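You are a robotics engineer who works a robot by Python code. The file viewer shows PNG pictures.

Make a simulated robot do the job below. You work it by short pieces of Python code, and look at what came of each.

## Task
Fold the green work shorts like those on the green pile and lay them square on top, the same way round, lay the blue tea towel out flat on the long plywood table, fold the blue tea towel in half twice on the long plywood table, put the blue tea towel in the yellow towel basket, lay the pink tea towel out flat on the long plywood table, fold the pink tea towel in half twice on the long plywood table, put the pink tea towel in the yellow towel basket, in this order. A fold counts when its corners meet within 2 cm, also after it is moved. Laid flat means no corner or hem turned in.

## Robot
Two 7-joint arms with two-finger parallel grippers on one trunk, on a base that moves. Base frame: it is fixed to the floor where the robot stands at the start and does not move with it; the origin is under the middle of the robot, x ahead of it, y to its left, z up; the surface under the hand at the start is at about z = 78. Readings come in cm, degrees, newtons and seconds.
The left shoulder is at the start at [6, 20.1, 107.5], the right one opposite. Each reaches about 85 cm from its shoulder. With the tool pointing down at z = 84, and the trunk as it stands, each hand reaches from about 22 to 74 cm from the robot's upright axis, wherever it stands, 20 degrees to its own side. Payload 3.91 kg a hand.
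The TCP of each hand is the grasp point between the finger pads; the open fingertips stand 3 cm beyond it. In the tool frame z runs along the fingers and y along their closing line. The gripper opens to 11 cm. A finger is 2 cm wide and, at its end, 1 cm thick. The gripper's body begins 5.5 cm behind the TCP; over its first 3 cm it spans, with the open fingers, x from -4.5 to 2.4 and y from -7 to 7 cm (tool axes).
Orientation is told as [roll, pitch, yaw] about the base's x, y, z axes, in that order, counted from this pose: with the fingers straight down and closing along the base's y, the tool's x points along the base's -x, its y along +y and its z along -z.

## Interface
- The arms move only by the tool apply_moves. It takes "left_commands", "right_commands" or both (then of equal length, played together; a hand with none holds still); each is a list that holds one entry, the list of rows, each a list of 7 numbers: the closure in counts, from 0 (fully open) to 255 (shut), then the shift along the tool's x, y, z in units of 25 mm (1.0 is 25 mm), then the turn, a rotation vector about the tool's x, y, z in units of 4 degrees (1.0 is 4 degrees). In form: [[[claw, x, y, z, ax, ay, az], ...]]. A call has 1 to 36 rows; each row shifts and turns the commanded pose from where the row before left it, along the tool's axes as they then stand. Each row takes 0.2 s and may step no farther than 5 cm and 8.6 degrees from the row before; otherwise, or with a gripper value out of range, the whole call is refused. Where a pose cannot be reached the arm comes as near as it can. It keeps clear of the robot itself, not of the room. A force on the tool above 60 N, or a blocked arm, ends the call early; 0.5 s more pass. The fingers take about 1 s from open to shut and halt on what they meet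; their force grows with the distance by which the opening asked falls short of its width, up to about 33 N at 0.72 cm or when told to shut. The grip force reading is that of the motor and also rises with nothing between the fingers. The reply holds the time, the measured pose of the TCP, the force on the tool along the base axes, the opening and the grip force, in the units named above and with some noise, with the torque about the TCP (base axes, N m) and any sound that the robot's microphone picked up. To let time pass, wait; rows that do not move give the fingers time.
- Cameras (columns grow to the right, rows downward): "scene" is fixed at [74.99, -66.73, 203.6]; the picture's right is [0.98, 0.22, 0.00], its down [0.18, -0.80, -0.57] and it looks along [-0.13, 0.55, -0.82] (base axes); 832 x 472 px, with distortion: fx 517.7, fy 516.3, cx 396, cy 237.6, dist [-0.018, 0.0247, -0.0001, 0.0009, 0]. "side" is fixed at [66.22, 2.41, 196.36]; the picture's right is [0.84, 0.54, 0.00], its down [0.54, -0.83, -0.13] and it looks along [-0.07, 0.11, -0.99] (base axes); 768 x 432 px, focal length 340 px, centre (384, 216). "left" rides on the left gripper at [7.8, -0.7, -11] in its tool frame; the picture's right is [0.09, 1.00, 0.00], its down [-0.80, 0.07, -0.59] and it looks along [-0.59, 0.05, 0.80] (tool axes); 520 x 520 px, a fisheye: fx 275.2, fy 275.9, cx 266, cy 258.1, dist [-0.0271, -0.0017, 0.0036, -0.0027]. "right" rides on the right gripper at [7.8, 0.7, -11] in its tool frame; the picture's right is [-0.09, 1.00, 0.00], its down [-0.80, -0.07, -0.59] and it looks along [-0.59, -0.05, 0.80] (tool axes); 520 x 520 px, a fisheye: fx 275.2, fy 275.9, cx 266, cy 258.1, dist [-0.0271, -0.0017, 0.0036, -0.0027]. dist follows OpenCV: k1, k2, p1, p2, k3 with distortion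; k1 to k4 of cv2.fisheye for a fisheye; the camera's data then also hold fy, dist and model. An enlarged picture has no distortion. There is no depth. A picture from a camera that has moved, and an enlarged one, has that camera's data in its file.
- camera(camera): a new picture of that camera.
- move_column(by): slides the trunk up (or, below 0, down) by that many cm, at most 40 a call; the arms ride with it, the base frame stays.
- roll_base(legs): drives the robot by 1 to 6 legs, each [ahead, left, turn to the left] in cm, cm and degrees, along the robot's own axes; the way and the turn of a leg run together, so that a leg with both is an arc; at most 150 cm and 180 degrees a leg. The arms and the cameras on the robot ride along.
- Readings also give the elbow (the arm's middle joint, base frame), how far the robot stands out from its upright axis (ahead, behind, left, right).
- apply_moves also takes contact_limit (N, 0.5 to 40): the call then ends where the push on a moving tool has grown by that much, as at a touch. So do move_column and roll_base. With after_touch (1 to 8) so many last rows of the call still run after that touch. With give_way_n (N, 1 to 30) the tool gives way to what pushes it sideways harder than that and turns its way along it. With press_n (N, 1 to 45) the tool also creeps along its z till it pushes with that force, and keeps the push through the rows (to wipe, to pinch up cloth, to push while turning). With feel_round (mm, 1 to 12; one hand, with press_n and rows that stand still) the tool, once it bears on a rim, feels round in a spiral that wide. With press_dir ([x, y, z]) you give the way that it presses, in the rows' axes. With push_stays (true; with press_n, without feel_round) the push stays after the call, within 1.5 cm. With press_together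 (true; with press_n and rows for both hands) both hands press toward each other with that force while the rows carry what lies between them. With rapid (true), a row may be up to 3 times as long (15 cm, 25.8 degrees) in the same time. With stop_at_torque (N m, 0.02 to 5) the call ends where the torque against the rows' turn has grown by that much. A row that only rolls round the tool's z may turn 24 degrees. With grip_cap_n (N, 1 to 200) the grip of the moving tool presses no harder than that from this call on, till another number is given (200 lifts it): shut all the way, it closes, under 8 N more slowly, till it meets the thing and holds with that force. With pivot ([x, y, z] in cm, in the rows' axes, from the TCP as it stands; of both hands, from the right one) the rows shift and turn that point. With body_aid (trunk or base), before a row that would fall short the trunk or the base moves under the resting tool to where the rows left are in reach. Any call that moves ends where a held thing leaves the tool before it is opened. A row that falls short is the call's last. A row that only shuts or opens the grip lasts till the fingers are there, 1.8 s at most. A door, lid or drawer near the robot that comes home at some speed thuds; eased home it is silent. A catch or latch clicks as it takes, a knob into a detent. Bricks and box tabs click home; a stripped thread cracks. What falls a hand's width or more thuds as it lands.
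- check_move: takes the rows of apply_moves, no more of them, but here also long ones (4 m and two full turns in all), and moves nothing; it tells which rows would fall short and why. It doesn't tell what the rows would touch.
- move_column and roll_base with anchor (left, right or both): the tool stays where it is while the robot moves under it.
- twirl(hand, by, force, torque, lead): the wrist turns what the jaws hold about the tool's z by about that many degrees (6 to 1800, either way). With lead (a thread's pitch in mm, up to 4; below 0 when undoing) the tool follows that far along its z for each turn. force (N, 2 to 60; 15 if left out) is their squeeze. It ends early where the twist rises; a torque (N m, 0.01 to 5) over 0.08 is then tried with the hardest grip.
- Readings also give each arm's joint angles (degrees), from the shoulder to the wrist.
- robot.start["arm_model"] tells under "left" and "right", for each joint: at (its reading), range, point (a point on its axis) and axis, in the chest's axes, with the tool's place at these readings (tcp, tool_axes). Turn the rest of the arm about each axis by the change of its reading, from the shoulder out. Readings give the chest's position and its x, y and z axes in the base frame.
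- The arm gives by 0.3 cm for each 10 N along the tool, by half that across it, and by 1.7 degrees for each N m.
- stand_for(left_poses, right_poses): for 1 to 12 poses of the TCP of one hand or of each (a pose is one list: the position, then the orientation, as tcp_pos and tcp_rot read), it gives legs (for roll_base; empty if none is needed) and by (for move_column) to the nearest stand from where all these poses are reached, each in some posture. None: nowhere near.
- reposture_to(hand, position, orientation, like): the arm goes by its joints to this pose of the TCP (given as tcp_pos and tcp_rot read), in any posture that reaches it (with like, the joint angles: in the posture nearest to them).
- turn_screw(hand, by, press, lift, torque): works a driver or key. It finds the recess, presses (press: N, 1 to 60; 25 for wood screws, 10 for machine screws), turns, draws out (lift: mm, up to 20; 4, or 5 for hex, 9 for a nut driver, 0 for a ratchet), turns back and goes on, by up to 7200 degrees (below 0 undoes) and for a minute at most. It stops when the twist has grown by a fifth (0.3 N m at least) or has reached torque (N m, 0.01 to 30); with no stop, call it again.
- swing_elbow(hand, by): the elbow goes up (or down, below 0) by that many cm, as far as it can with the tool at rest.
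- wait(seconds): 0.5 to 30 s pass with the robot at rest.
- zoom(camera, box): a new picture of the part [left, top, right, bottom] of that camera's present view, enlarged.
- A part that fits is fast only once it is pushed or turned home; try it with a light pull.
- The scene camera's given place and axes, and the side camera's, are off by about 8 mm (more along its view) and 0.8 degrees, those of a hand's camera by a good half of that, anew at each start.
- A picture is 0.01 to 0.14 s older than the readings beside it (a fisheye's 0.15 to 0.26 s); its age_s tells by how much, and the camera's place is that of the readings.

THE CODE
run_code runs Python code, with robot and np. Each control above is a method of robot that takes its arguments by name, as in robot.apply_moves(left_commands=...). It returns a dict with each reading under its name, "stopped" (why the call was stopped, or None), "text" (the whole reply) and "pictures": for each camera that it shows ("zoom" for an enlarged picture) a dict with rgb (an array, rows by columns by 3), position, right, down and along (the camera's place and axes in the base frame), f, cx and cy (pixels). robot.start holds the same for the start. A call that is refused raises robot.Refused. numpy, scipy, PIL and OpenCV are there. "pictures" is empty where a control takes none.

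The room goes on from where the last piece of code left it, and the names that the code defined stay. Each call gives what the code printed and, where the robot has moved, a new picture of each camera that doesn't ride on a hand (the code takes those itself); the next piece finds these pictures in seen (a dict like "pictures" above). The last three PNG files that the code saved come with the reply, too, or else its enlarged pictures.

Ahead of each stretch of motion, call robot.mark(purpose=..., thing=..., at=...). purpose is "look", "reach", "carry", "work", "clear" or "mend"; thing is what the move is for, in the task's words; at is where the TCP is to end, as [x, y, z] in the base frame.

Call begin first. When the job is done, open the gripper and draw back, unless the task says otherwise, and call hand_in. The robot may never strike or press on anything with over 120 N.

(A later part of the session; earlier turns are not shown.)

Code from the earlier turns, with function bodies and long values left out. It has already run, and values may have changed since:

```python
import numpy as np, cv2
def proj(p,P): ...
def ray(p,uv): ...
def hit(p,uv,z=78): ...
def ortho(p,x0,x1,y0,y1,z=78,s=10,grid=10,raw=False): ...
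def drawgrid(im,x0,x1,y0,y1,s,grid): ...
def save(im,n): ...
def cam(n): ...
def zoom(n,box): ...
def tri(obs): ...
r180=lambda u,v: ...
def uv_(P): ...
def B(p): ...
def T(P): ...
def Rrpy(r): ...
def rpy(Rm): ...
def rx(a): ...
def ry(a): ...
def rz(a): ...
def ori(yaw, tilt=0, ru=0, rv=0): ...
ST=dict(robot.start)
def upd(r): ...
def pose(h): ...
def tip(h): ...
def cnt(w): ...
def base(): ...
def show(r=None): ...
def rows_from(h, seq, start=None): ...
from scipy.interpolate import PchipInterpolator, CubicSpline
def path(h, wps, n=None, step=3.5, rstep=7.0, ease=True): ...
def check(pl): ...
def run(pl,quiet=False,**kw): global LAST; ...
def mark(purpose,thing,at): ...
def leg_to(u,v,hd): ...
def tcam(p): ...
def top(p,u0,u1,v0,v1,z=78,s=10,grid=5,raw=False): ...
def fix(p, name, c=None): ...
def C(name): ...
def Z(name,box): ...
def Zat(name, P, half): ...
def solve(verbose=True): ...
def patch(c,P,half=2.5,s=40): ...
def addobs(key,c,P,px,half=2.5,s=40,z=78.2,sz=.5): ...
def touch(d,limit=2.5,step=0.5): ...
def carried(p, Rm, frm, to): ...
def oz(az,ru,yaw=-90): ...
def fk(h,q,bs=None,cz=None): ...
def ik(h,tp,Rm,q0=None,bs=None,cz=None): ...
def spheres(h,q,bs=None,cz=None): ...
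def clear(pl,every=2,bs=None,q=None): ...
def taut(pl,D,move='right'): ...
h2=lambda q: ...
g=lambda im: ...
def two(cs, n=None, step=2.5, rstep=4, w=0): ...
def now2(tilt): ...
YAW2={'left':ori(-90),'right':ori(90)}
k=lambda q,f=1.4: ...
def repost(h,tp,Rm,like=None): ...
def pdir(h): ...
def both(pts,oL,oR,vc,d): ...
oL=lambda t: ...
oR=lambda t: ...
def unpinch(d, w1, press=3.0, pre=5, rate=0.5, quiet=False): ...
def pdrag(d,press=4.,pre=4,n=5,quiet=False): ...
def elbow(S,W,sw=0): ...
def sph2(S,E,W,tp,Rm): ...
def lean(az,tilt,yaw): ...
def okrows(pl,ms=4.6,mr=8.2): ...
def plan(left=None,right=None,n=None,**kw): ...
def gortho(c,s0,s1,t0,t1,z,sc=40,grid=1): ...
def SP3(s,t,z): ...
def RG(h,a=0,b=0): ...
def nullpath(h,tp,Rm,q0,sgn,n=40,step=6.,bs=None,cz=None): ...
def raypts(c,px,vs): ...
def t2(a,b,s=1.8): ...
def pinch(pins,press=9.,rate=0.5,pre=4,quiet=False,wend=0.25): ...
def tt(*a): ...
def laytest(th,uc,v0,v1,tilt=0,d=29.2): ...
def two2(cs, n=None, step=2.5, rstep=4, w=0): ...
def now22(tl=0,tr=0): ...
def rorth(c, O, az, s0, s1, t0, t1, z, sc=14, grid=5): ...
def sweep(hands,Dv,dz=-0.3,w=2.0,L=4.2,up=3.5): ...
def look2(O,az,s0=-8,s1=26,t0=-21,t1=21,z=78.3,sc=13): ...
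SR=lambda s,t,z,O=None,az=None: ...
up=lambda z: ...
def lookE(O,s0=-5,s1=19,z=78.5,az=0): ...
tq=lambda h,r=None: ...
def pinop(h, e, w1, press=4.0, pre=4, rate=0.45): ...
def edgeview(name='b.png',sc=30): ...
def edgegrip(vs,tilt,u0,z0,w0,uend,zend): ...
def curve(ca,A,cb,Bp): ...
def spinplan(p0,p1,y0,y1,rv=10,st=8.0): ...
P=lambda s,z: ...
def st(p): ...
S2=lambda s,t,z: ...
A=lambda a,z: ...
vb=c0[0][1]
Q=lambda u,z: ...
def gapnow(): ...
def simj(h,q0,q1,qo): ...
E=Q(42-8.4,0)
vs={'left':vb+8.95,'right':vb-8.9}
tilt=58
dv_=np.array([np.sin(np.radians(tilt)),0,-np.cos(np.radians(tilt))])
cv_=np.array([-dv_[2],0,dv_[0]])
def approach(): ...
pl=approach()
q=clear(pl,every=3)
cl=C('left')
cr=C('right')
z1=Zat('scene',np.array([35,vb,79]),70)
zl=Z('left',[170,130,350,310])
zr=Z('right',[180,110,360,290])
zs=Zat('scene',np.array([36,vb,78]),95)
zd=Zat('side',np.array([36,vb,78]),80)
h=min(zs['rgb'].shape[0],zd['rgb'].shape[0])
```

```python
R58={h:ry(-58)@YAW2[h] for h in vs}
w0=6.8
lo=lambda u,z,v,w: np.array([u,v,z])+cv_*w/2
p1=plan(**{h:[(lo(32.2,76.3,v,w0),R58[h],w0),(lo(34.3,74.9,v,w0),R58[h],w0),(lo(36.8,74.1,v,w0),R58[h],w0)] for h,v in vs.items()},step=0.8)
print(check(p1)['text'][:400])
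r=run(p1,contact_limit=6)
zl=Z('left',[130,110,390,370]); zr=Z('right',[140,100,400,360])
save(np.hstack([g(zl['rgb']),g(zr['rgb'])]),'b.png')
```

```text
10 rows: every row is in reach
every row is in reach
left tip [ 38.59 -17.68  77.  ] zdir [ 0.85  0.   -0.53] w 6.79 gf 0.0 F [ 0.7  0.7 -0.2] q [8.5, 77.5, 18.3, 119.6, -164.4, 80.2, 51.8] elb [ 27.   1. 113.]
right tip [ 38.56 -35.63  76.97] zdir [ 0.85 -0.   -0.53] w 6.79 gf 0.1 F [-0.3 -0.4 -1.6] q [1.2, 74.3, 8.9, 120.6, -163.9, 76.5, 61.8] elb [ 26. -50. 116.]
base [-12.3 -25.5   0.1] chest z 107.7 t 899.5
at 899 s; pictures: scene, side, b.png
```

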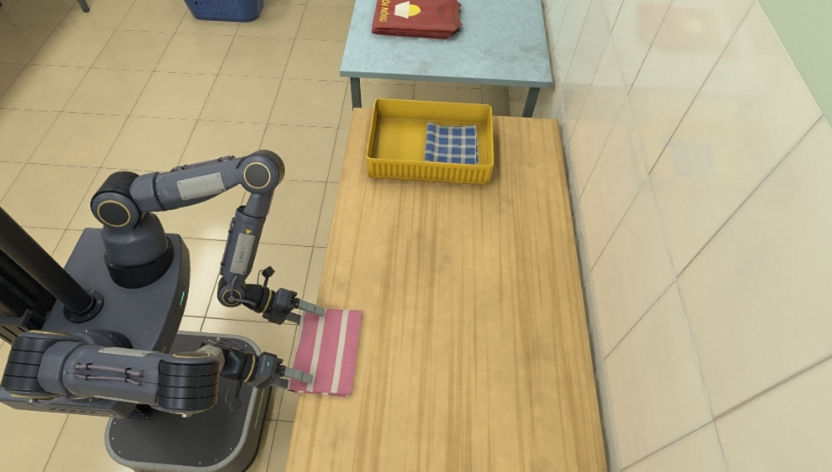

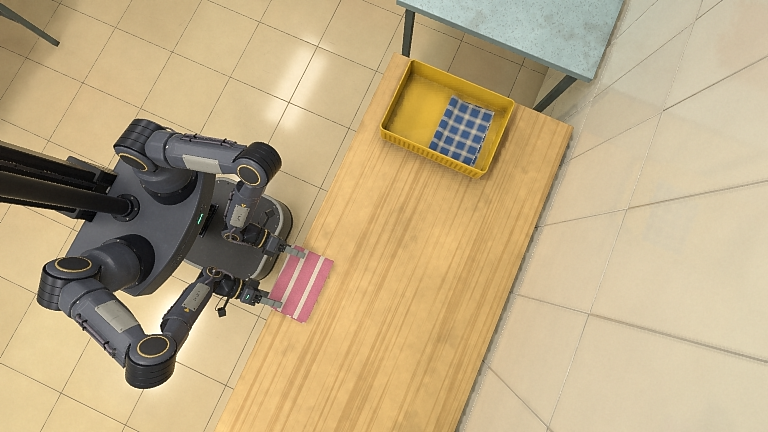

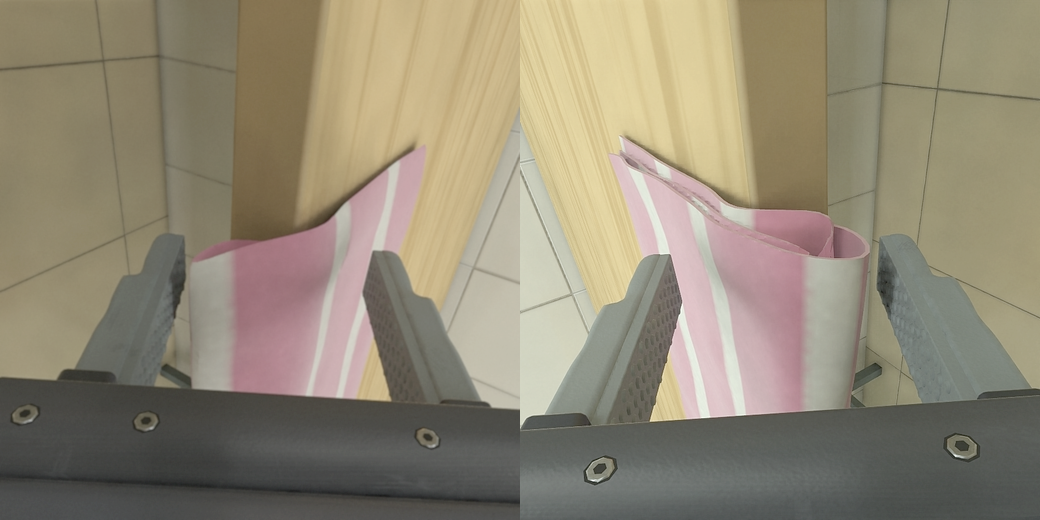

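```python
print('L apex',tri([(cl,(230,185)),(zl,(191,262))]))
print('R apex',tri([(cr,(308.5,167)),(zr,(348,252))]))
def onv(c,uv,v):
    w=ray(c,uv); return np.round(c['position']+w*(v-c['position'][1])/w[1],2)
vL=vb+11.2; vR=vb-11.4
print('left profile');  
for uv in [(191,262),(205,250),(232,240),(260,241),(232,251),(270,240),(300,232),(330,219),(345,203),(425,147)]: print(uv,onv(zl,uv,vL))
print('right outer');  
for uv in [(348,252),(335,232),(315,226),(335,259),(287,256),(240,243),(200,220),(90,155)]: print(uv,onv(zr,uv,vR))
print('right inner');  
for uv in [(313,224),(300,212),(235,209),(205,202),(102,136)]: print(uv,onv(zr,uv,vb-12.0))
print('table edge L',[onv(zl,(322,5),x) for x in (-5,0)], hit(zl,(322,5),78.05),hit(zl,(297,220),78.05),hit(zr,(237,200),78.05))
for c,uv in((zl,(234,200)),(zr,(307,150))):
    w=ray(c,uv); print('lower edge',np.round(c['position']+w*(38.05-c['position'][0])/w[0],2))
zs=Zat('scene',np.array([36,vb-11,78]),40); save(g(zs['rgb']),'a.png')
```

```text
L apex (array([ 34.83577602, -16.08941197,  76.29194983]), [0.06, 0.06])
R apex (array([ 34.91250718, -37.60103826,  76.38312227]), [0.07, 0.07])
left profile
(191, 262) [ 34.14 -15.52  76.98]
(205, 250) [ 34.9  -15.52  76.85]
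(232, 240) [ 35.89 -15.52  77.08]
(260, 241) [ 36.39 -15.52  77.75]
(232, 251) [ 35.36 -15.52  77.47]
(270, 240) [ 36.65 -15.52  77.95]
(300, 232) [ 37.74 -15.52  78.39]
(330, 219) [ 39.28 -15.52  78.69]
(345, 203) [ 40.9  -15.52  78.51]
(425, 147) [ 50.68 -15.52  78.63]
right outer
(348, 252) [ 34.2  -38.12  77.16]
(335, 232) [ 35.21 -38.12  76.66]
(315, 226) [ 35.84 -38.12  76.8 ]
(335, 259) [ 34.15 -38.12  77.61]
(287, 256) [ 35.   -38.12  78.33]
(240, 243) [ 36.36 -38.12  78.8 ]
(200, 220) [ 38.42 -38.12  78.89]
(90, 155) [ 48.66 -38.12  79.21]
right inner
(313, 224) [ 34.93 -38.72  77.61]
(300, 212) [ 35.7  -38.72  77.39]
(235, 209) [ 37.05 -38.72  78.46]
(205, 202) [ 38.08 -38.72  78.8 ]
(102, 136) [ 48.94 -38.72  78.39]
table edge L [array([-86.41,  -5.  , 141.08]), array([-223.88,    0.  ,  210.76])] [37.96289197 -9.52362759 78.05      ] [ 38.08853315 -15.33841518  78.05      ] [ 37.63361347 -38.6868792   78.05      ]
lower edge [ 38.05 -15.39  75.55]
lower edge [ 38.05 -39.33  75.29]
at 899 s; pictures: a.png
```

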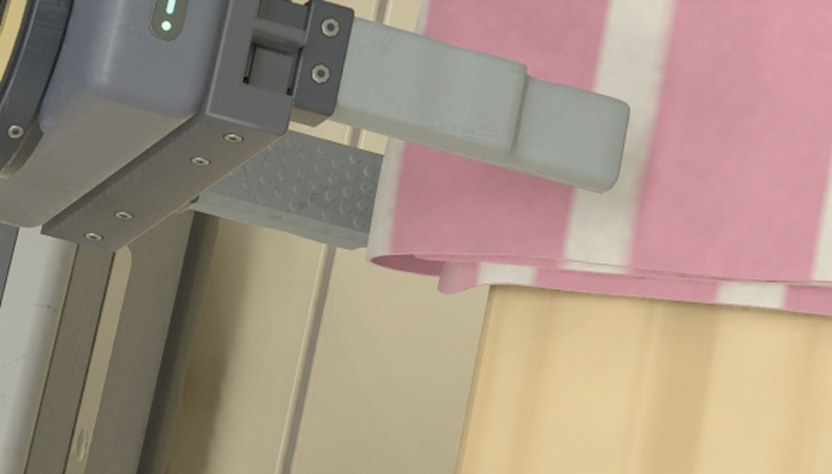

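```python
st_=[(36.8,74.1,6.8),(37.5,73.7,6.8),(37.5,74.4,6.3),(37.05,75.4,5.1),(36.9,76.45,3.9),(37.0,77.4,2.8),(37.2,78.3,1.7)]
f=PchipInterpolator(np.arange(len(st_)),np.array(st_))
rows_=[f(t) for t in np.arange(0.5,len(st_)-0.99,0.5)]+[np.array(st_[-1])]
p2={h:[(lo(a,b,v,w),R58[h],float(w)) for a,b,w in rows_] for h,v in vs.items()}
print(check(p2)['text'][:300])
r=run(p2,contact_limit=6)
zl=Z('left',[150,130,370,350]); zr=Z('right',[160,120,380,340])
save(np.hstack([g(zl['rgb']),g(zr['rgb'])]),'b.png')
zs=Zat('scene',np.array([42,vb,78]),95); zd=Zat('side',np.array([42,vb,78]),80)
save(np.hstack([rorth(zd,E,0,-4,20,-14,14,78.5,sc=20,grid=2),rorth(zs,E,0,-4,20,-14,14,78.5,sc=20,grid=2)]),'c.png')
zs=Zat('scene',np.array([36,vb-11,79]),40); save(g(zs['rgb']),'a.png')
```

```text
13 rows: every row is in reach
every row is in reach
STOPPED: stopped in row 13 (right hand): the held thing left the tool; the commanded pose is now the measured one
left tip [ 37.62 -17.83  79.08] zdir [ 0.84 -0.   -0.54] w 1.71 gf 0.1 F [ 0.8  0.6 -0.6] q [6.3, 73.7, 18.6, 123.5, -161.3, 80.3, 53.3] elb [ 26.   1. 115.]
right tip [ 37.64 -35.66  79.01] zdir [ 0.85  0.   -0.53] w 1.55 gf 30.5 F [ 0.  -0.6 -1.7] q [-0.9, 70.5, 8.6, 124.5, -162.0, 76.4, 63.5] elb [ 26. -49. 118.]
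base [-12.3 -25.5   0.1] chest z 107.6 t 902.5
at 902 s; pictures: scene, side, b.png, c.png, a.png
```

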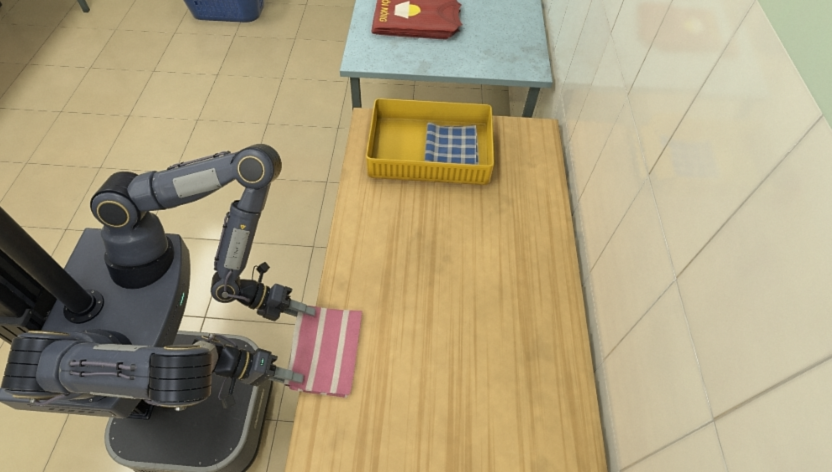

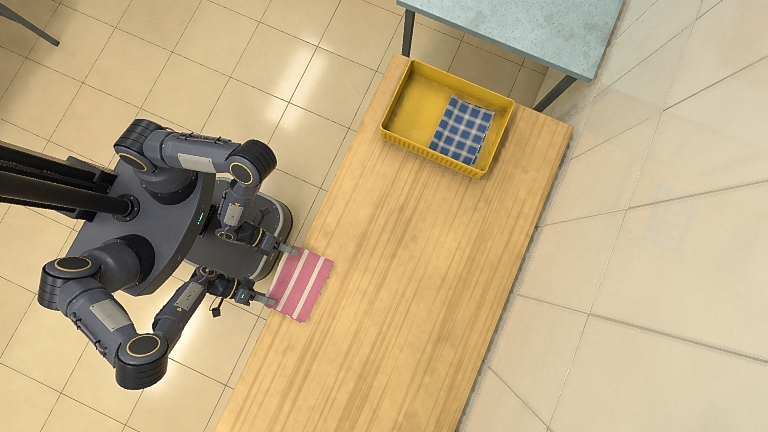

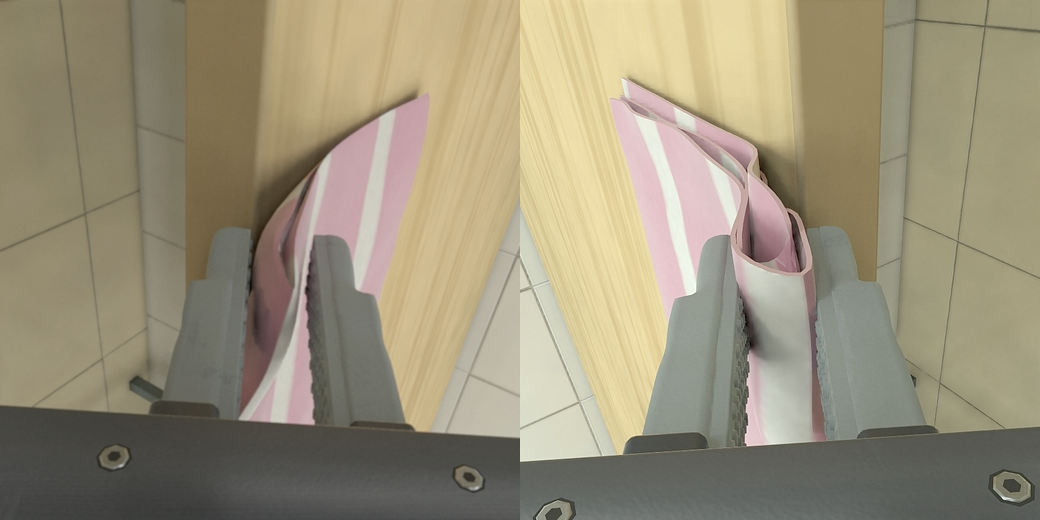

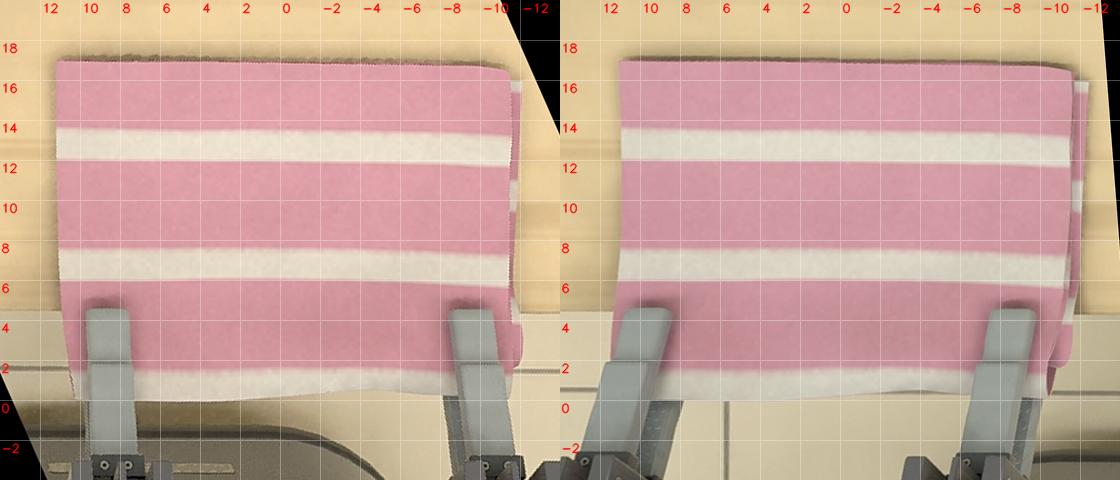

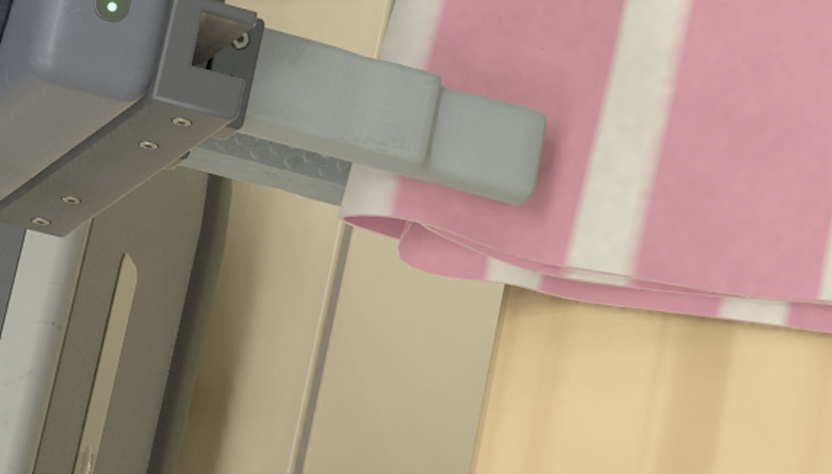

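```python
print(LAST['text'])
r=upd(robot.wait(seconds=0.5)); show(r)
zr=Z('right',[220,180,320,280]); zl=Z('left',[220,190,320,290])
save(np.hstack([g(zl['rgb']),g(zr['rgb'])]),'b.png')
```

```text
t: 902.5
left_tcp_pos: [37.42, -12.18, 80.69]
left_tcp_rot: [57.6, -0.3, -81.1]
left_wrist_force: [0.7, 0.7, -0.6]
left_moment: [-0.04, -0.01, -0.07]
left_grip_width: 1.71
left_finger_force: 0.1
left_joint angles: [6.3, 73.7, 18.6, 123.5, -161.3, 80.3, 53.3]
left_elbow: [25.8, 4.8, 115.3]
right_tcp_pos: [40.2, -29.81, 80.61]
right_tcp_rot: [-57.8, -0.5, 98.9]
right_wrist_force: [0.1, -0.6, -1.7]
right_moment: [0.07, -0.18, 0.07]
right_grip_width: 1.55
right_finger_force: 30.5
right_joint angles: [-0.9, 70.5, 8.6, 124.5, -162.0, 76.4, 63.5]
right_elbow: [33.1, -44.9, 118.4]
left joints allow a turn about the tool's z of: [310.0, -130.0]
right joints allow a turn about the tool's z of: [120.0, -310.0]
trunk travel left (down, up): [-52.0, 7.0]
robot x, y, heading: [-8.21, -27.09, 9.0]
stands out: [51.0, 29.0, 34.0, 30.0]
chest position: [-7.65, -27.42, 107.6]
chest axes: [[0.9883, 0.1526, -0.0023], [-0.1526, 0.9883, 0.0], [0.0022, 0.0004, 1.0]]
stopped in row 13 (right hand): the held thing left the tool; the commanded pose is now the measured one
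left tip [ 37.63 -17.82  79.07] zdir [ 0.84 -0.   -0.54] w 1.71 gf 0.0 F [ 0.7  0.6 -0.6] q [6.3, 73.7, 18.6, 123.5, -161.4, 80.3, 53.3] elb [ 26.   1. 115.]
right tip [ 37.64 -35.68  79.  ] zdir [ 0.85  0.   -0.53] w 1.55 gf 29.8 F [ 0.2 -0.4 -1.5] q [-0.9, 70.5, 8.6, 124.5, -162.0, 76.4, 63.5] elb [ 26. -49. 118.]
base [-12.3 -25.5   0.1] chest z 107.6 t 903.0
at 903 s; pictures: scene, side, b.png
```

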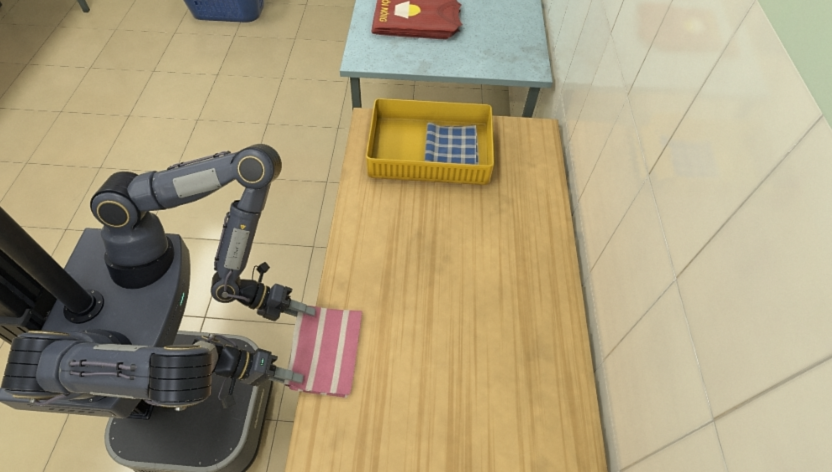

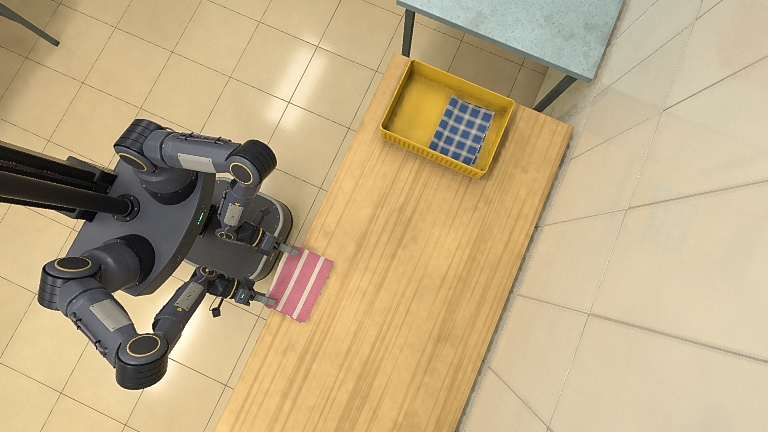

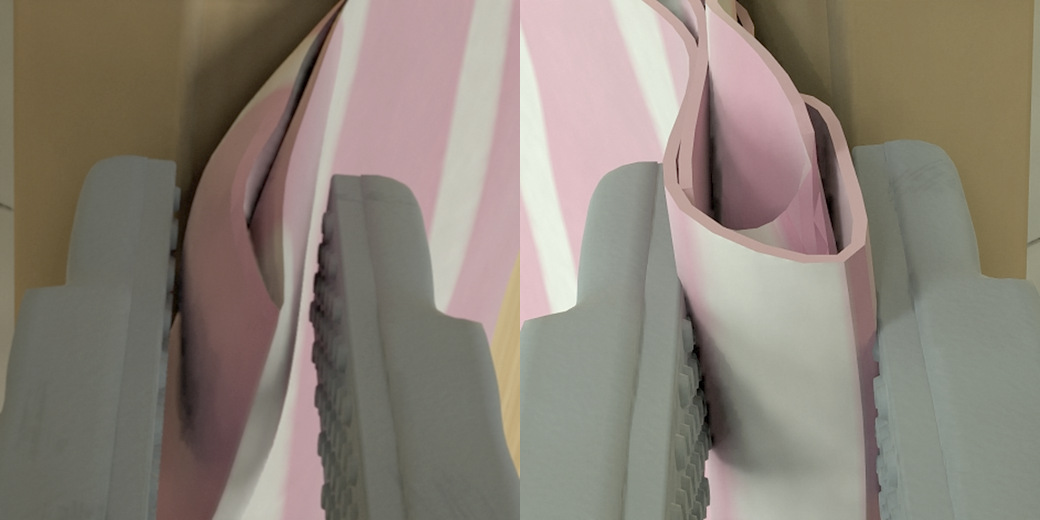

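```python
pL_=tip('left'); pR_=tip('right')
pl={'left':[(pL_-cv_*a,R58['left'],w) for a,w in((0.15,1.3),(0.4,0),(0.55,0),(0.55,0),(0.55,0),(0.55,0))],
    'right':[(pR_-cv_*a,R58['right'],0) for a in(0,0.1,0.2,0.2,0.2,0.2)]}
r=run(pl)
zr=Z('right',[200,160,340,300]); zl=Z('left',[200,170,340,310])
save(np.hstack([g(zl['rgb']),g(zr['rgb'])]),'b.png')
```

```text
left tip [ 37.38 -17.85  78.65] zdir [ 0.85  0.   -0.53] w 0.5 gf 24.9 F [0.8 0.7 0. ] q [6.1, 74.9, 18.1, 123.4, -162.1, 81.5, 53.7] elb [ 26.   0. 115.]
right tip [ 37.5  -35.7   78.86] zdir [ 0.85 -0.   -0.53] w 1.49 gf 33.6 F [-0.1 -0.3 -1.3] q [-1.1, 70.8, 8.5, 124.5, -161.7, 76.8, 63.3] elb [ 26. -49. 118.]
base [-12.3 -25.5   0.1] chest z 107.6 t 904.2
at 904 s; pictures: scene, side, b.png
```

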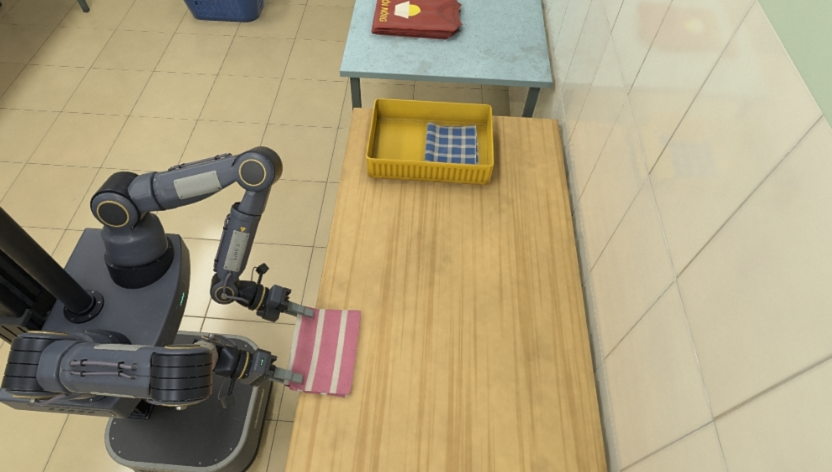

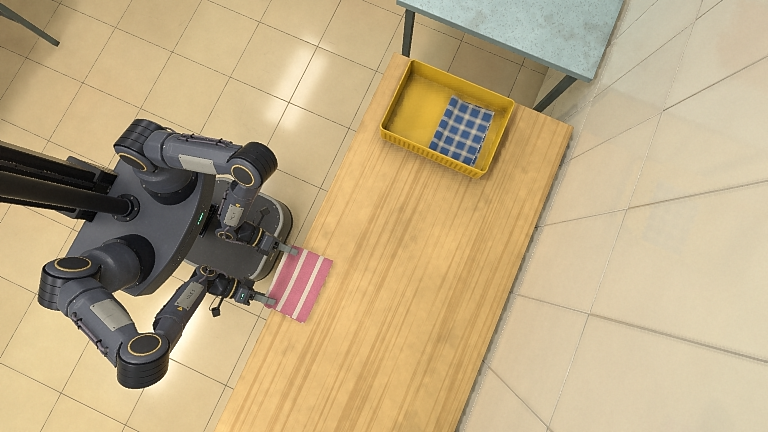

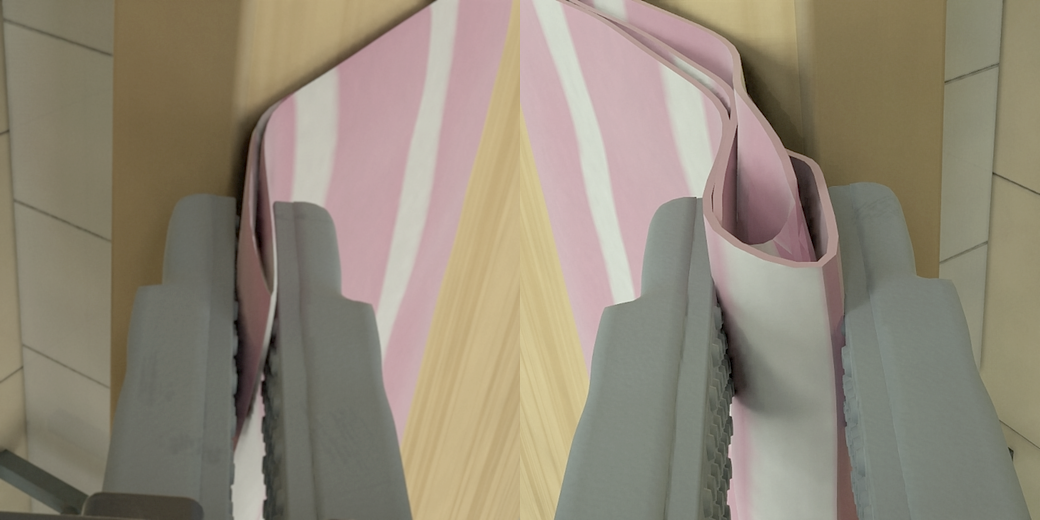

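```python
for i in range(2):
    r=upd(robot.wait(seconds=1.0)); print(ST['right_grip_width'],ST['right_finger_force'],ST['left_grip_width'],ST['left_finger_force'])
zs=Zat('scene',np.array([36,vb-11,79]),36); zd=Zat('side',np.array([36,vb-10,79]),34)
h=min(zs['rgb'].shape[0],zd['rgb'].shape[0])
save(np.hstack([g(zs['rgb'])[:h],g(zd['rgb'])[:h]]),'a.png')
for tl_ in (66,74,82):
    Rr=ry(-tl_)@YAW2['right']; pl=plan(right=[(tip('right')+np.array([-.5,0,-.2]),Rr,2.6)],step=1,rstep=3); print(tl_,check(pl)['text'][:400]); _=clear(pl,every=4)
```

```text
1.49 33.2 0.5 24.7
1.49 33.0 0.5 24.4
5 rows: every row is in reach
66 every row is in reach
row, arm-arm gap, ik err [(0, 6.4, 0.0), (4, 6.5, 0.0)]
{'left': array([   6.,   75.,   18.,  123., -162.,   82.,   54.]), 'right': array([ -10.,   77.,   -3.,  123., -164.,   86.,   77.])}
8 rows: every row is in reach
74 every row is in reach
row, arm-arm gap, ik err [(0, 6.4, 0.0), (4, 6.5, 0.0), (7, 6.8, 0.0)]
{'left': array([   6.,   75.,   18.,  123., -162.,   82.,   54.]), 'right': array([ -14.,   84.,   -7.,  121., -164.,   96.,   83.])}
11 rows: every row is in reach
82 every row is in reach
row, arm-arm gap, ik err [(0, 6.4, 0.0), (4, 6.5, 0.0), (8, 7.1, 0.0), (10, 7.3, 0.0)]
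{'left': array([   6.,   75.,   18.,  123., -162.,   82.,   54.]), 'right': array([ -14.,   90.,   -9.,  117., -164.,  106.,   86.])}
at 906 s; pictures: scene, side, a.png
```

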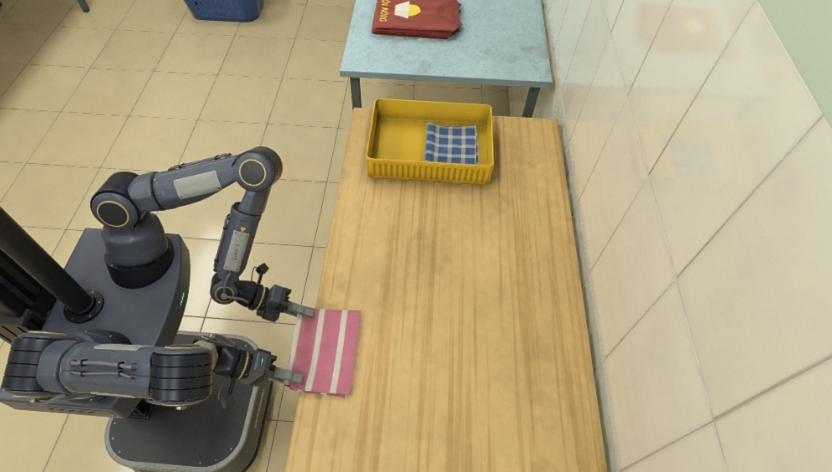

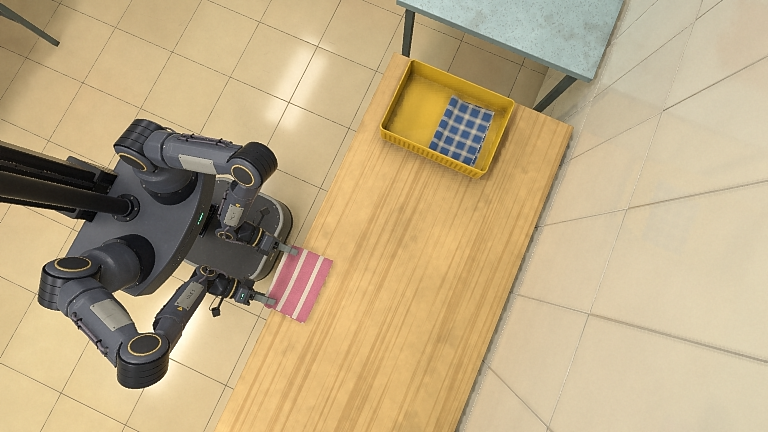

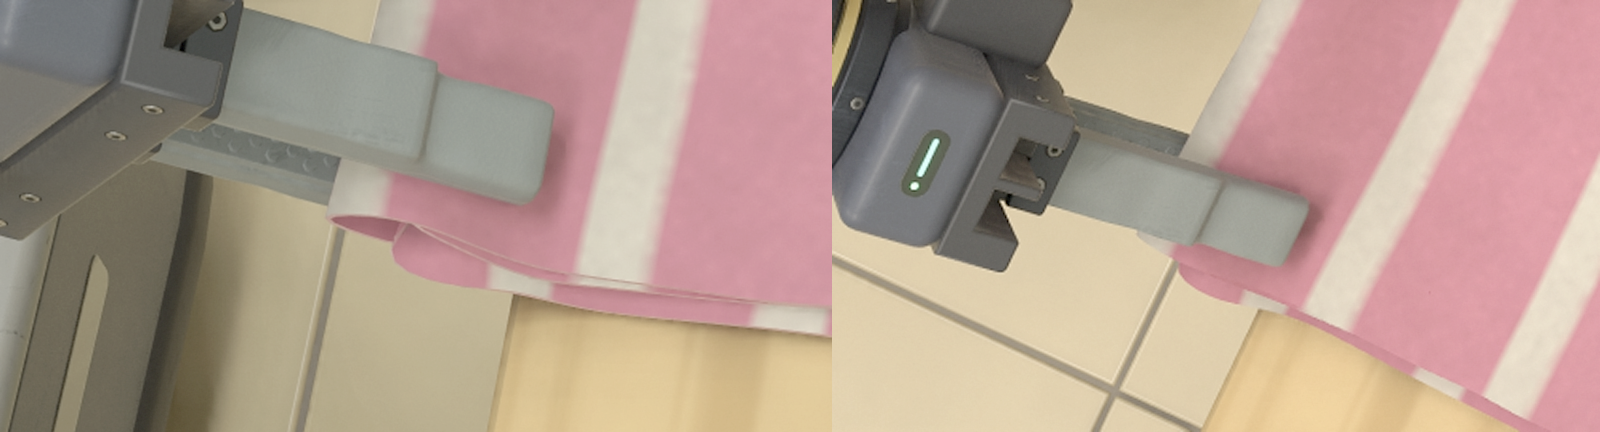

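```python
def dc(t): 
    a=np.radians(t); return np.array([np.sin(a),0,-np.cos(a)]),np.array([np.cos(a),0,np.sin(a)])
vR=tip('right')[1]; l0=tip('right')-cv_*ST['right_grip_width']/2; print('lower tip',l0)
def rrow(u,z,t,w): return (np.array([u,vR,z])+dc(t)[1]*w/2,ry(-t)@YAW2['right'],w)
s=[rrow(l0[0],l0[2],58,1.9),rrow(l0[0],l0[2],58,2.5),rrow(l0[0]-.05,l0[2],59,2.6)]
for f in np.linspace(1/7,1,7): s.append(rrow(l0[0]-.05-.3*f,l0[2]+.1*f,59+15*f,2.6))
pl={'right':s}; print(check(pl)['text'][:200])
mark('mend','pink tea towel',s[-1][0]-dc(74)[0]*3)
r=run(pl); print(gapnow())
zr=Z('right',[200,160,340,300]); 
save(g(zr['rgb']),'b.png')
zs=Zat('scene',np.array([36,vb-11,79]),36); zd=Zat('side',np.array([36,vb-10,79]),34)
h=min(zs['rgb'].shape[0],zd['rgb'].shape[0])
save(np.hstack([g(zs['rgb'])[:h],g(zd['rgb'])[:h]]),'a.png')
```

```text
lower tip [ 37.11323644 -35.68984717  78.23957534]
10 rows: every row is in reach
every row is in reach
left tip [ 37.38 -17.83  78.63] zdir [ 0.85  0.   -0.53] w 0.5 gf 24.4 F [1.1 0.5 0. ] q [6.1, 74.9, 18.1, 123.3, -162.1, 81.5, 53.7] elb [ 26.   0. 115.]
right tip [ 37.15 -35.6   79.54] zdir [ 0.96  0.   -0.27] w 2.48 gf 0.1 F [-0.2 -0.7 -2. ] q [-14.6, 82.7, -6.1, 122.2, -163.1, 97.1, 82.4] elb [ 26. -40. 115.]
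base [-12.3 -25.5   0.1] chest z 107.6 t 908.7
(6.1, array([ 26.6, -20.3,  85.2,   3. ]), array([ 25.1, -32.1,  83. ,   3. ]))
at 909 s; pictures: scene, side, b.png, a.png
```

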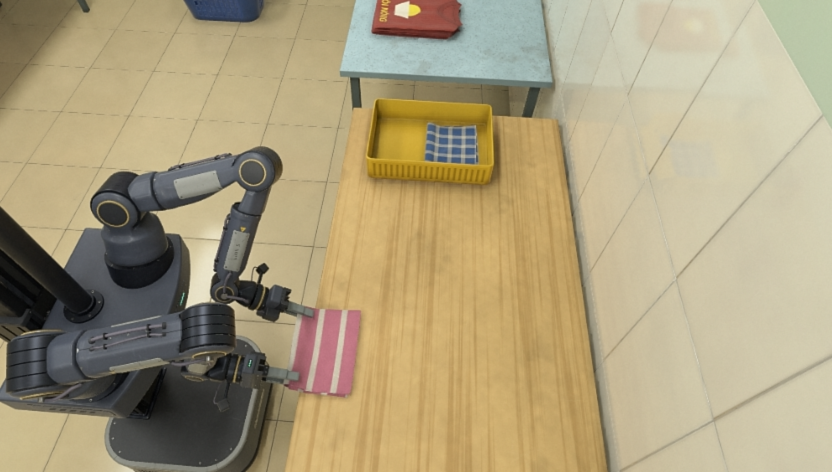

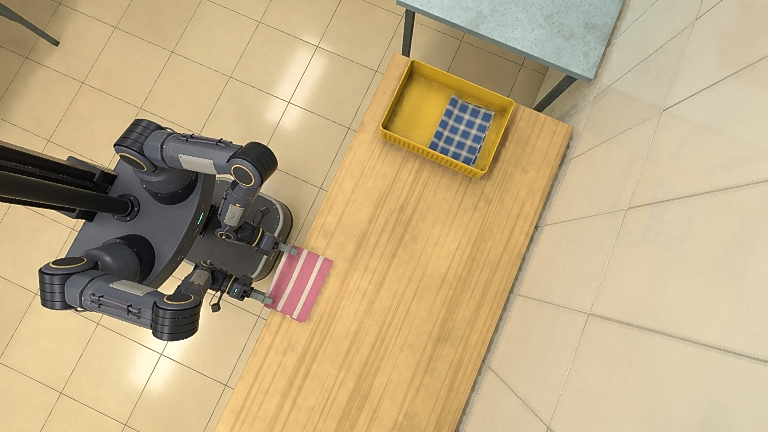

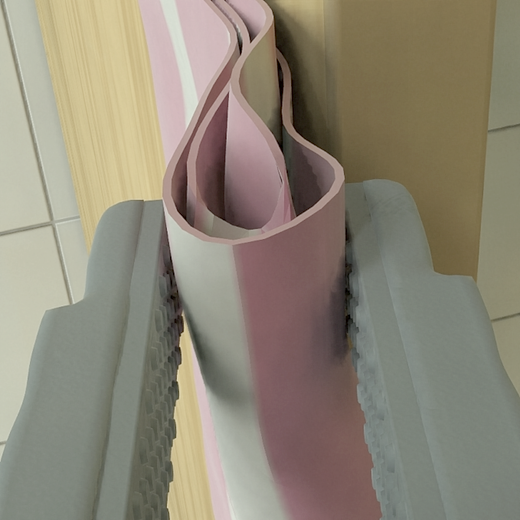

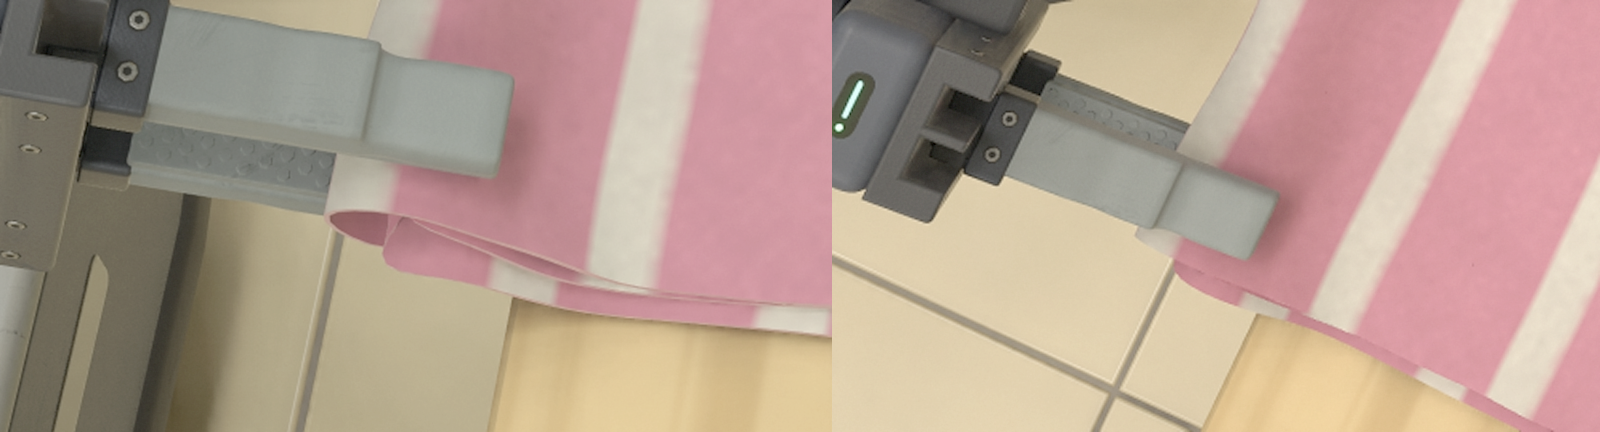

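```python
p=tip('right'); R74=ry(-74)@YAW2['right']; d74,c74=dc(74)
s=[(p+d74*a-c74*b,R74,w) for a,b,w in((.1,.05,2.1),(.2,.12,1.7),(.28,.2,1.3),(.3,.3,0),(.3,.35,0),(.3,.35,0),(.3,.35,0),(.3,.35,0))]
r=run({'right':s})
zr=Z('right',[200,160,340,300]); 
save(g(zr['rgb']),'b.png')
zs=Zat('scene',np.array([36,vb-11,79]),36); zd=Zat('side',np.array([36,vb-10,79]),34)
h=min(zs['rgb'].shape[0],zd['rgb'].shape[0])
save(np.hstack([g(zs['rgb'])[:h],g(zd['rgb'])[:h]]),'a.png')
```

```text
left tip [ 37.37 -17.81  78.63] zdir [ 0.85  0.   -0.53] w 0.5 gf 24.7 F [1.3 0.1 0. ] q [6.1, 74.9, 18.0, 123.3, -162.1, 81.6, 53.7] elb [ 26.   0. 115.]
right tip [ 37.33 -35.69  79.12] zdir [ 0.96  0.   -0.28] w 0.47 gf 32.4 F [ 0.1 -0.7 -1.7] q [-22.1, 84.5, -12.4, 121.5, -158.6, 93.9, 90.9] elb [ 25. -35. 115.]
base [-12.3 -25.5   0.1] chest z 107.6 t 910.4
at 910 s; pictures: scene, side, b.png, a.png
```

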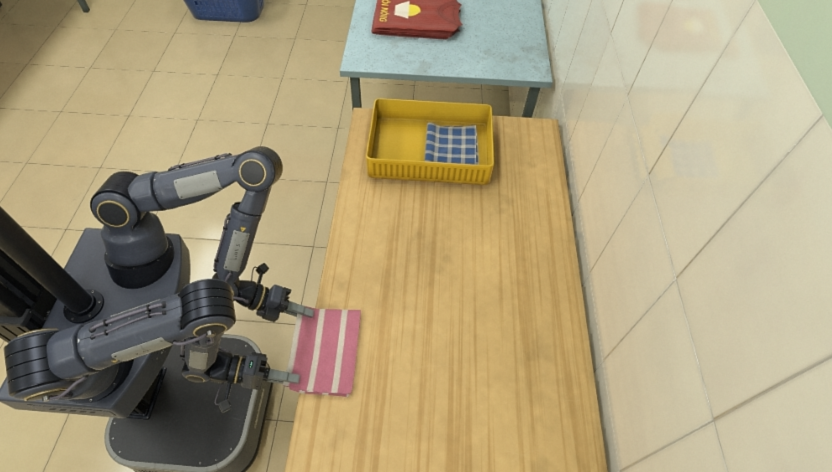

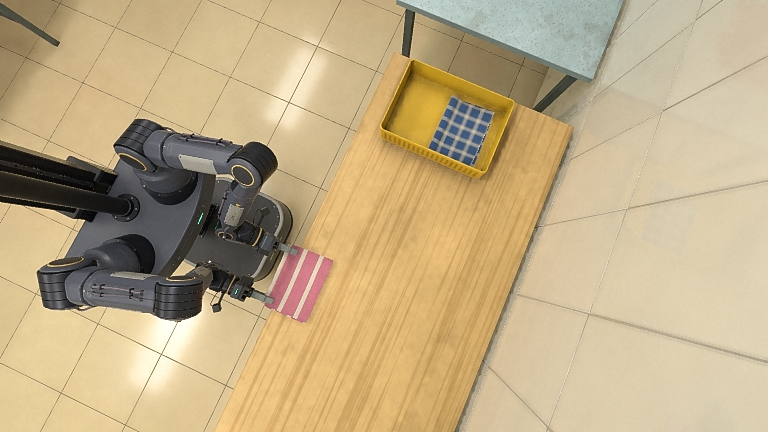

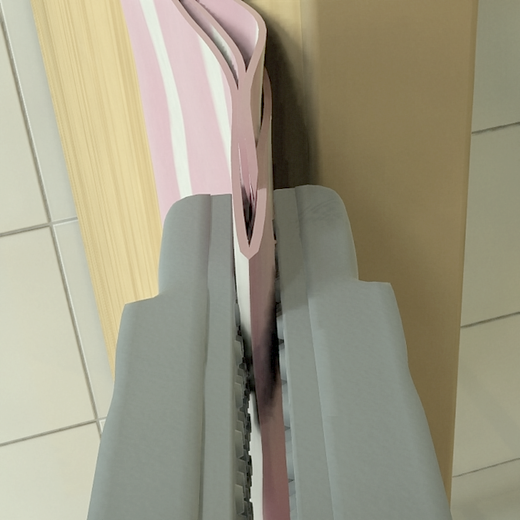

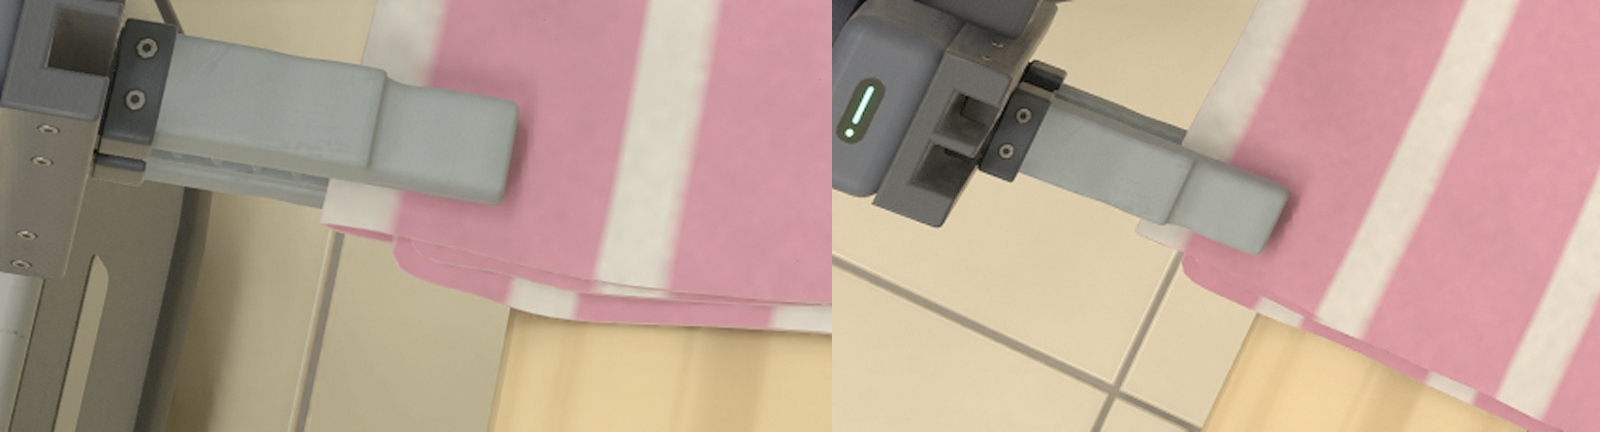

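```python
c0=now22(58,74); print(c0); d3=c0[4]; vb=c0[0][1]
# separate paths, since the hands start at different heights and tilts
def both(wps,step=1.2,rstep=3.5):
    return plan(**{h:[(np.array([u,vb+sg*d3/2,z]),ry(-(t if np.isscalar(t) else t[k]))@YAW2[h],0) for u,z,t in wps] for k,(h,sg) in enumerate((('left',1),('right',-1)))},step=step,rstep=rstep)
pl=both([(38.3,82.5,(54,63)),(41.5,88.5,(45,47))])
print(len(pl['left']),check(pl)['text'][:300]); q=clear(pl,every=3); print([np.round(fk(h,q[h],None,None)[2][3]) for h in q])
mark('carry','pink tea towel',[46,vb+9,106])
r=run(pl); print(gapnow())
zl=Z('left',[170,100,400,330]); zr=Z('right',[130,90,360,320])
save(np.hstack([g(zl['rgb']),g(zr['rgb'])]),'b.png')
```

```text
(array([ 37.34880289, -26.74878801,  78.87888898]), -0.13904025971136916, 58, 74, 17.873572810931975)
11 rows: every row is in reach
11 every row is in reach
row, arm-arm gap, ik err [(0, 6.2, 0.0), (3, 6.0, 0.0), (6, 5.9, 0.0), (9, 5.9, 0.0), (10, 5.9, 0.0)]
{'left': array([   4.,   51.,   28.,  117., -127.,   52.,   29.]), 'right': array([ -31.,   47.,  -19.,  120., -146.,   31.,   68.])}
[array([ 20.,   4., 127.]), array([ 15., -42., 134.])]
left tip [ 41.53 -17.82  88.49] zdir [ 0.7  -0.   -0.71] w 0.47 gf 24.1 F [ 0.6  0.  -0.9] q [3.8, 49.6, 27.3, 118.8, -127.5, 51.6, 30.1] elb [ 20.   3. 128.]
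right tip [ 41.54 -35.62  88.59] zdir [ 0.73  0.   -0.68] w 0.43 gf 32.4 F [-0.3 -0.2 -1.3] q [-31.2, 46.7, -17.6, 121.1, -145.0, 31.9, 67.2] elb [ 15. -42. 134.]
base [-12.3 -25.5   0.1] chest z 107.64 t 913.1
(5.8, array([ 32.5, -20.3,  97.2,   3. ]), array([ 32.1, -32.1,  96.9,   3. ]))
at 913 s; pictures: scene, side, b.png
```

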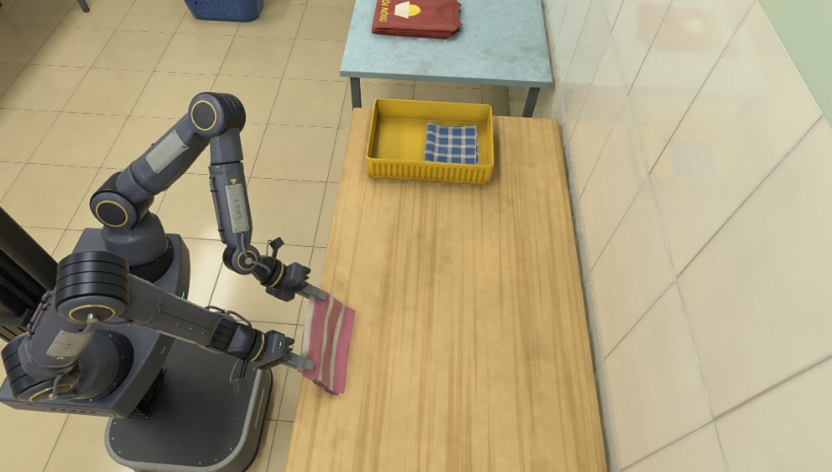

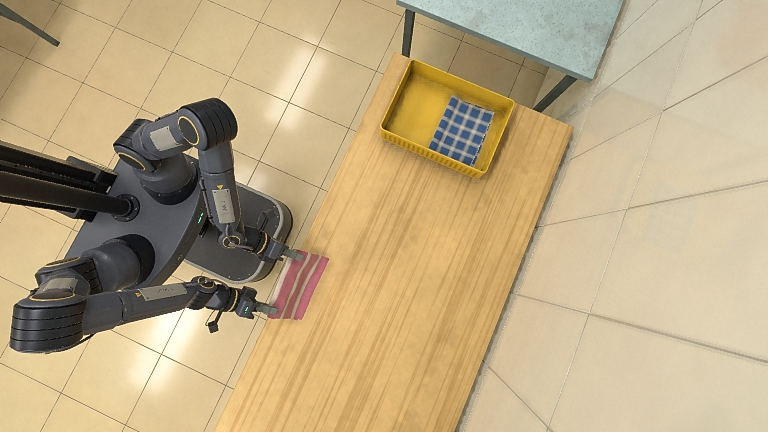

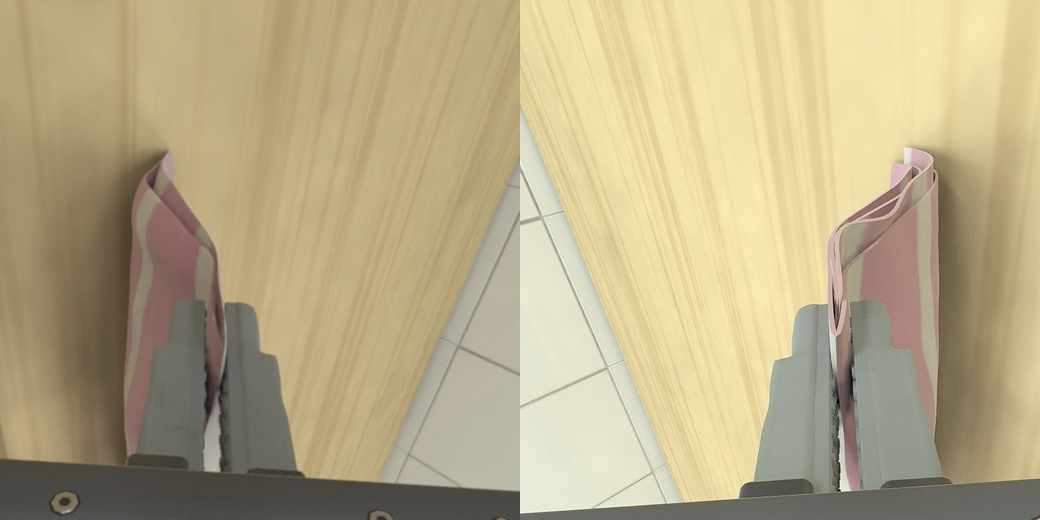

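```python
r=upd(robot.swing_elbow(hand='right',by=-7)); show(r)
pl=both([(43.5,94.5,28),(44.5,102.5,0)],step=1.5,rstep=4)
print(len(pl['left']),check(pl)['text'][:300]); q=clear(pl,every=3); print([np.round(fk(h,q[h],None,None)[2][3]) for h in q])
if T(ST['right_elbow'])[1]<-48:
    r=run(pl); print(gapnow())
zl=Z('left',[190,110,350,270]); zr=Z('right',[190,100,350,260])
save(np.hstack([g(zl['rgb']),g(zr['rgb'])]),'b.png')
zs=Zat('scene',np.array([44.5,vb,95]),80); save(g(zs['rgb']),'a.png')
```

```text
left tip [ 41.53 -17.86  88.47] zdir [ 0.7   0.   -0.71] w 0.47 gf 23.5 F [ 0.6  0.3 -1.1] q [3.8, 49.5, 27.3, 118.9, -127.5, 51.6, 30.1] elb [ 20.   3. 128.]
right tip [ 41.56 -35.7   88.51] zdir [ 0.73  0.   -0.68] w 0.43 gf 32.7 F [-0.  -0.2 -1.7] q [7.8, 49.6, 28.7, 121.1, -133.5, 53.3, 31.8] elb [ 19. -57. 127.]
base [-12.3 -25.5   0.1] chest z 107.58 t 914.8
14 rows: every row is in reach
14 every row is in reach
row, arm-arm gap, ik err [(0, 5.8, 0.0), (3, 5.9, 0.0), (6, 5.9, 0.0), (9, 5.9, 0.0), (12, 5.9, 0.0), (13, 5.9, 0.0)]
{'left': array([  4.,  55.,  50.,  62., -55.,  92., -48.]), 'right': array([  7.,  54.,  51.,  64., -55.,  91., -50.])}
[array([ 21.,   3., 125.]), array([ 21., -56., 125.])]
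left tip [ 44.46 -17.82 102.53] zdir [ 0. -0. -1.] w 0.47 gf 23.4 F [-0.  -0.3 -0.1] q [0.7, 50.1, 39.9, 65.3, -46.8, 86.6, -51.2] elb [ 20.   2. 128.]
right tip [ 44.49 -35.68 102.52] zdir [ 0. -0. -1.] w 0.43 gf 33.2 F [ 0.2 -0.1 -1. ] q [2.3, 49.2, 39.9, 66.0, -46.7, 86.5, -52.3] elb [ 19. -55. 128.]
base [-12.3 -25.5   0.1] chest z 107.58 t 918.3
(5.8, array([ 43.6, -20.3, 114.8,   3. ]), array([ 43.7, -32. , 114.7,   3. ]))
at 919 s; pictures: scene, side, b.png, a.png
```

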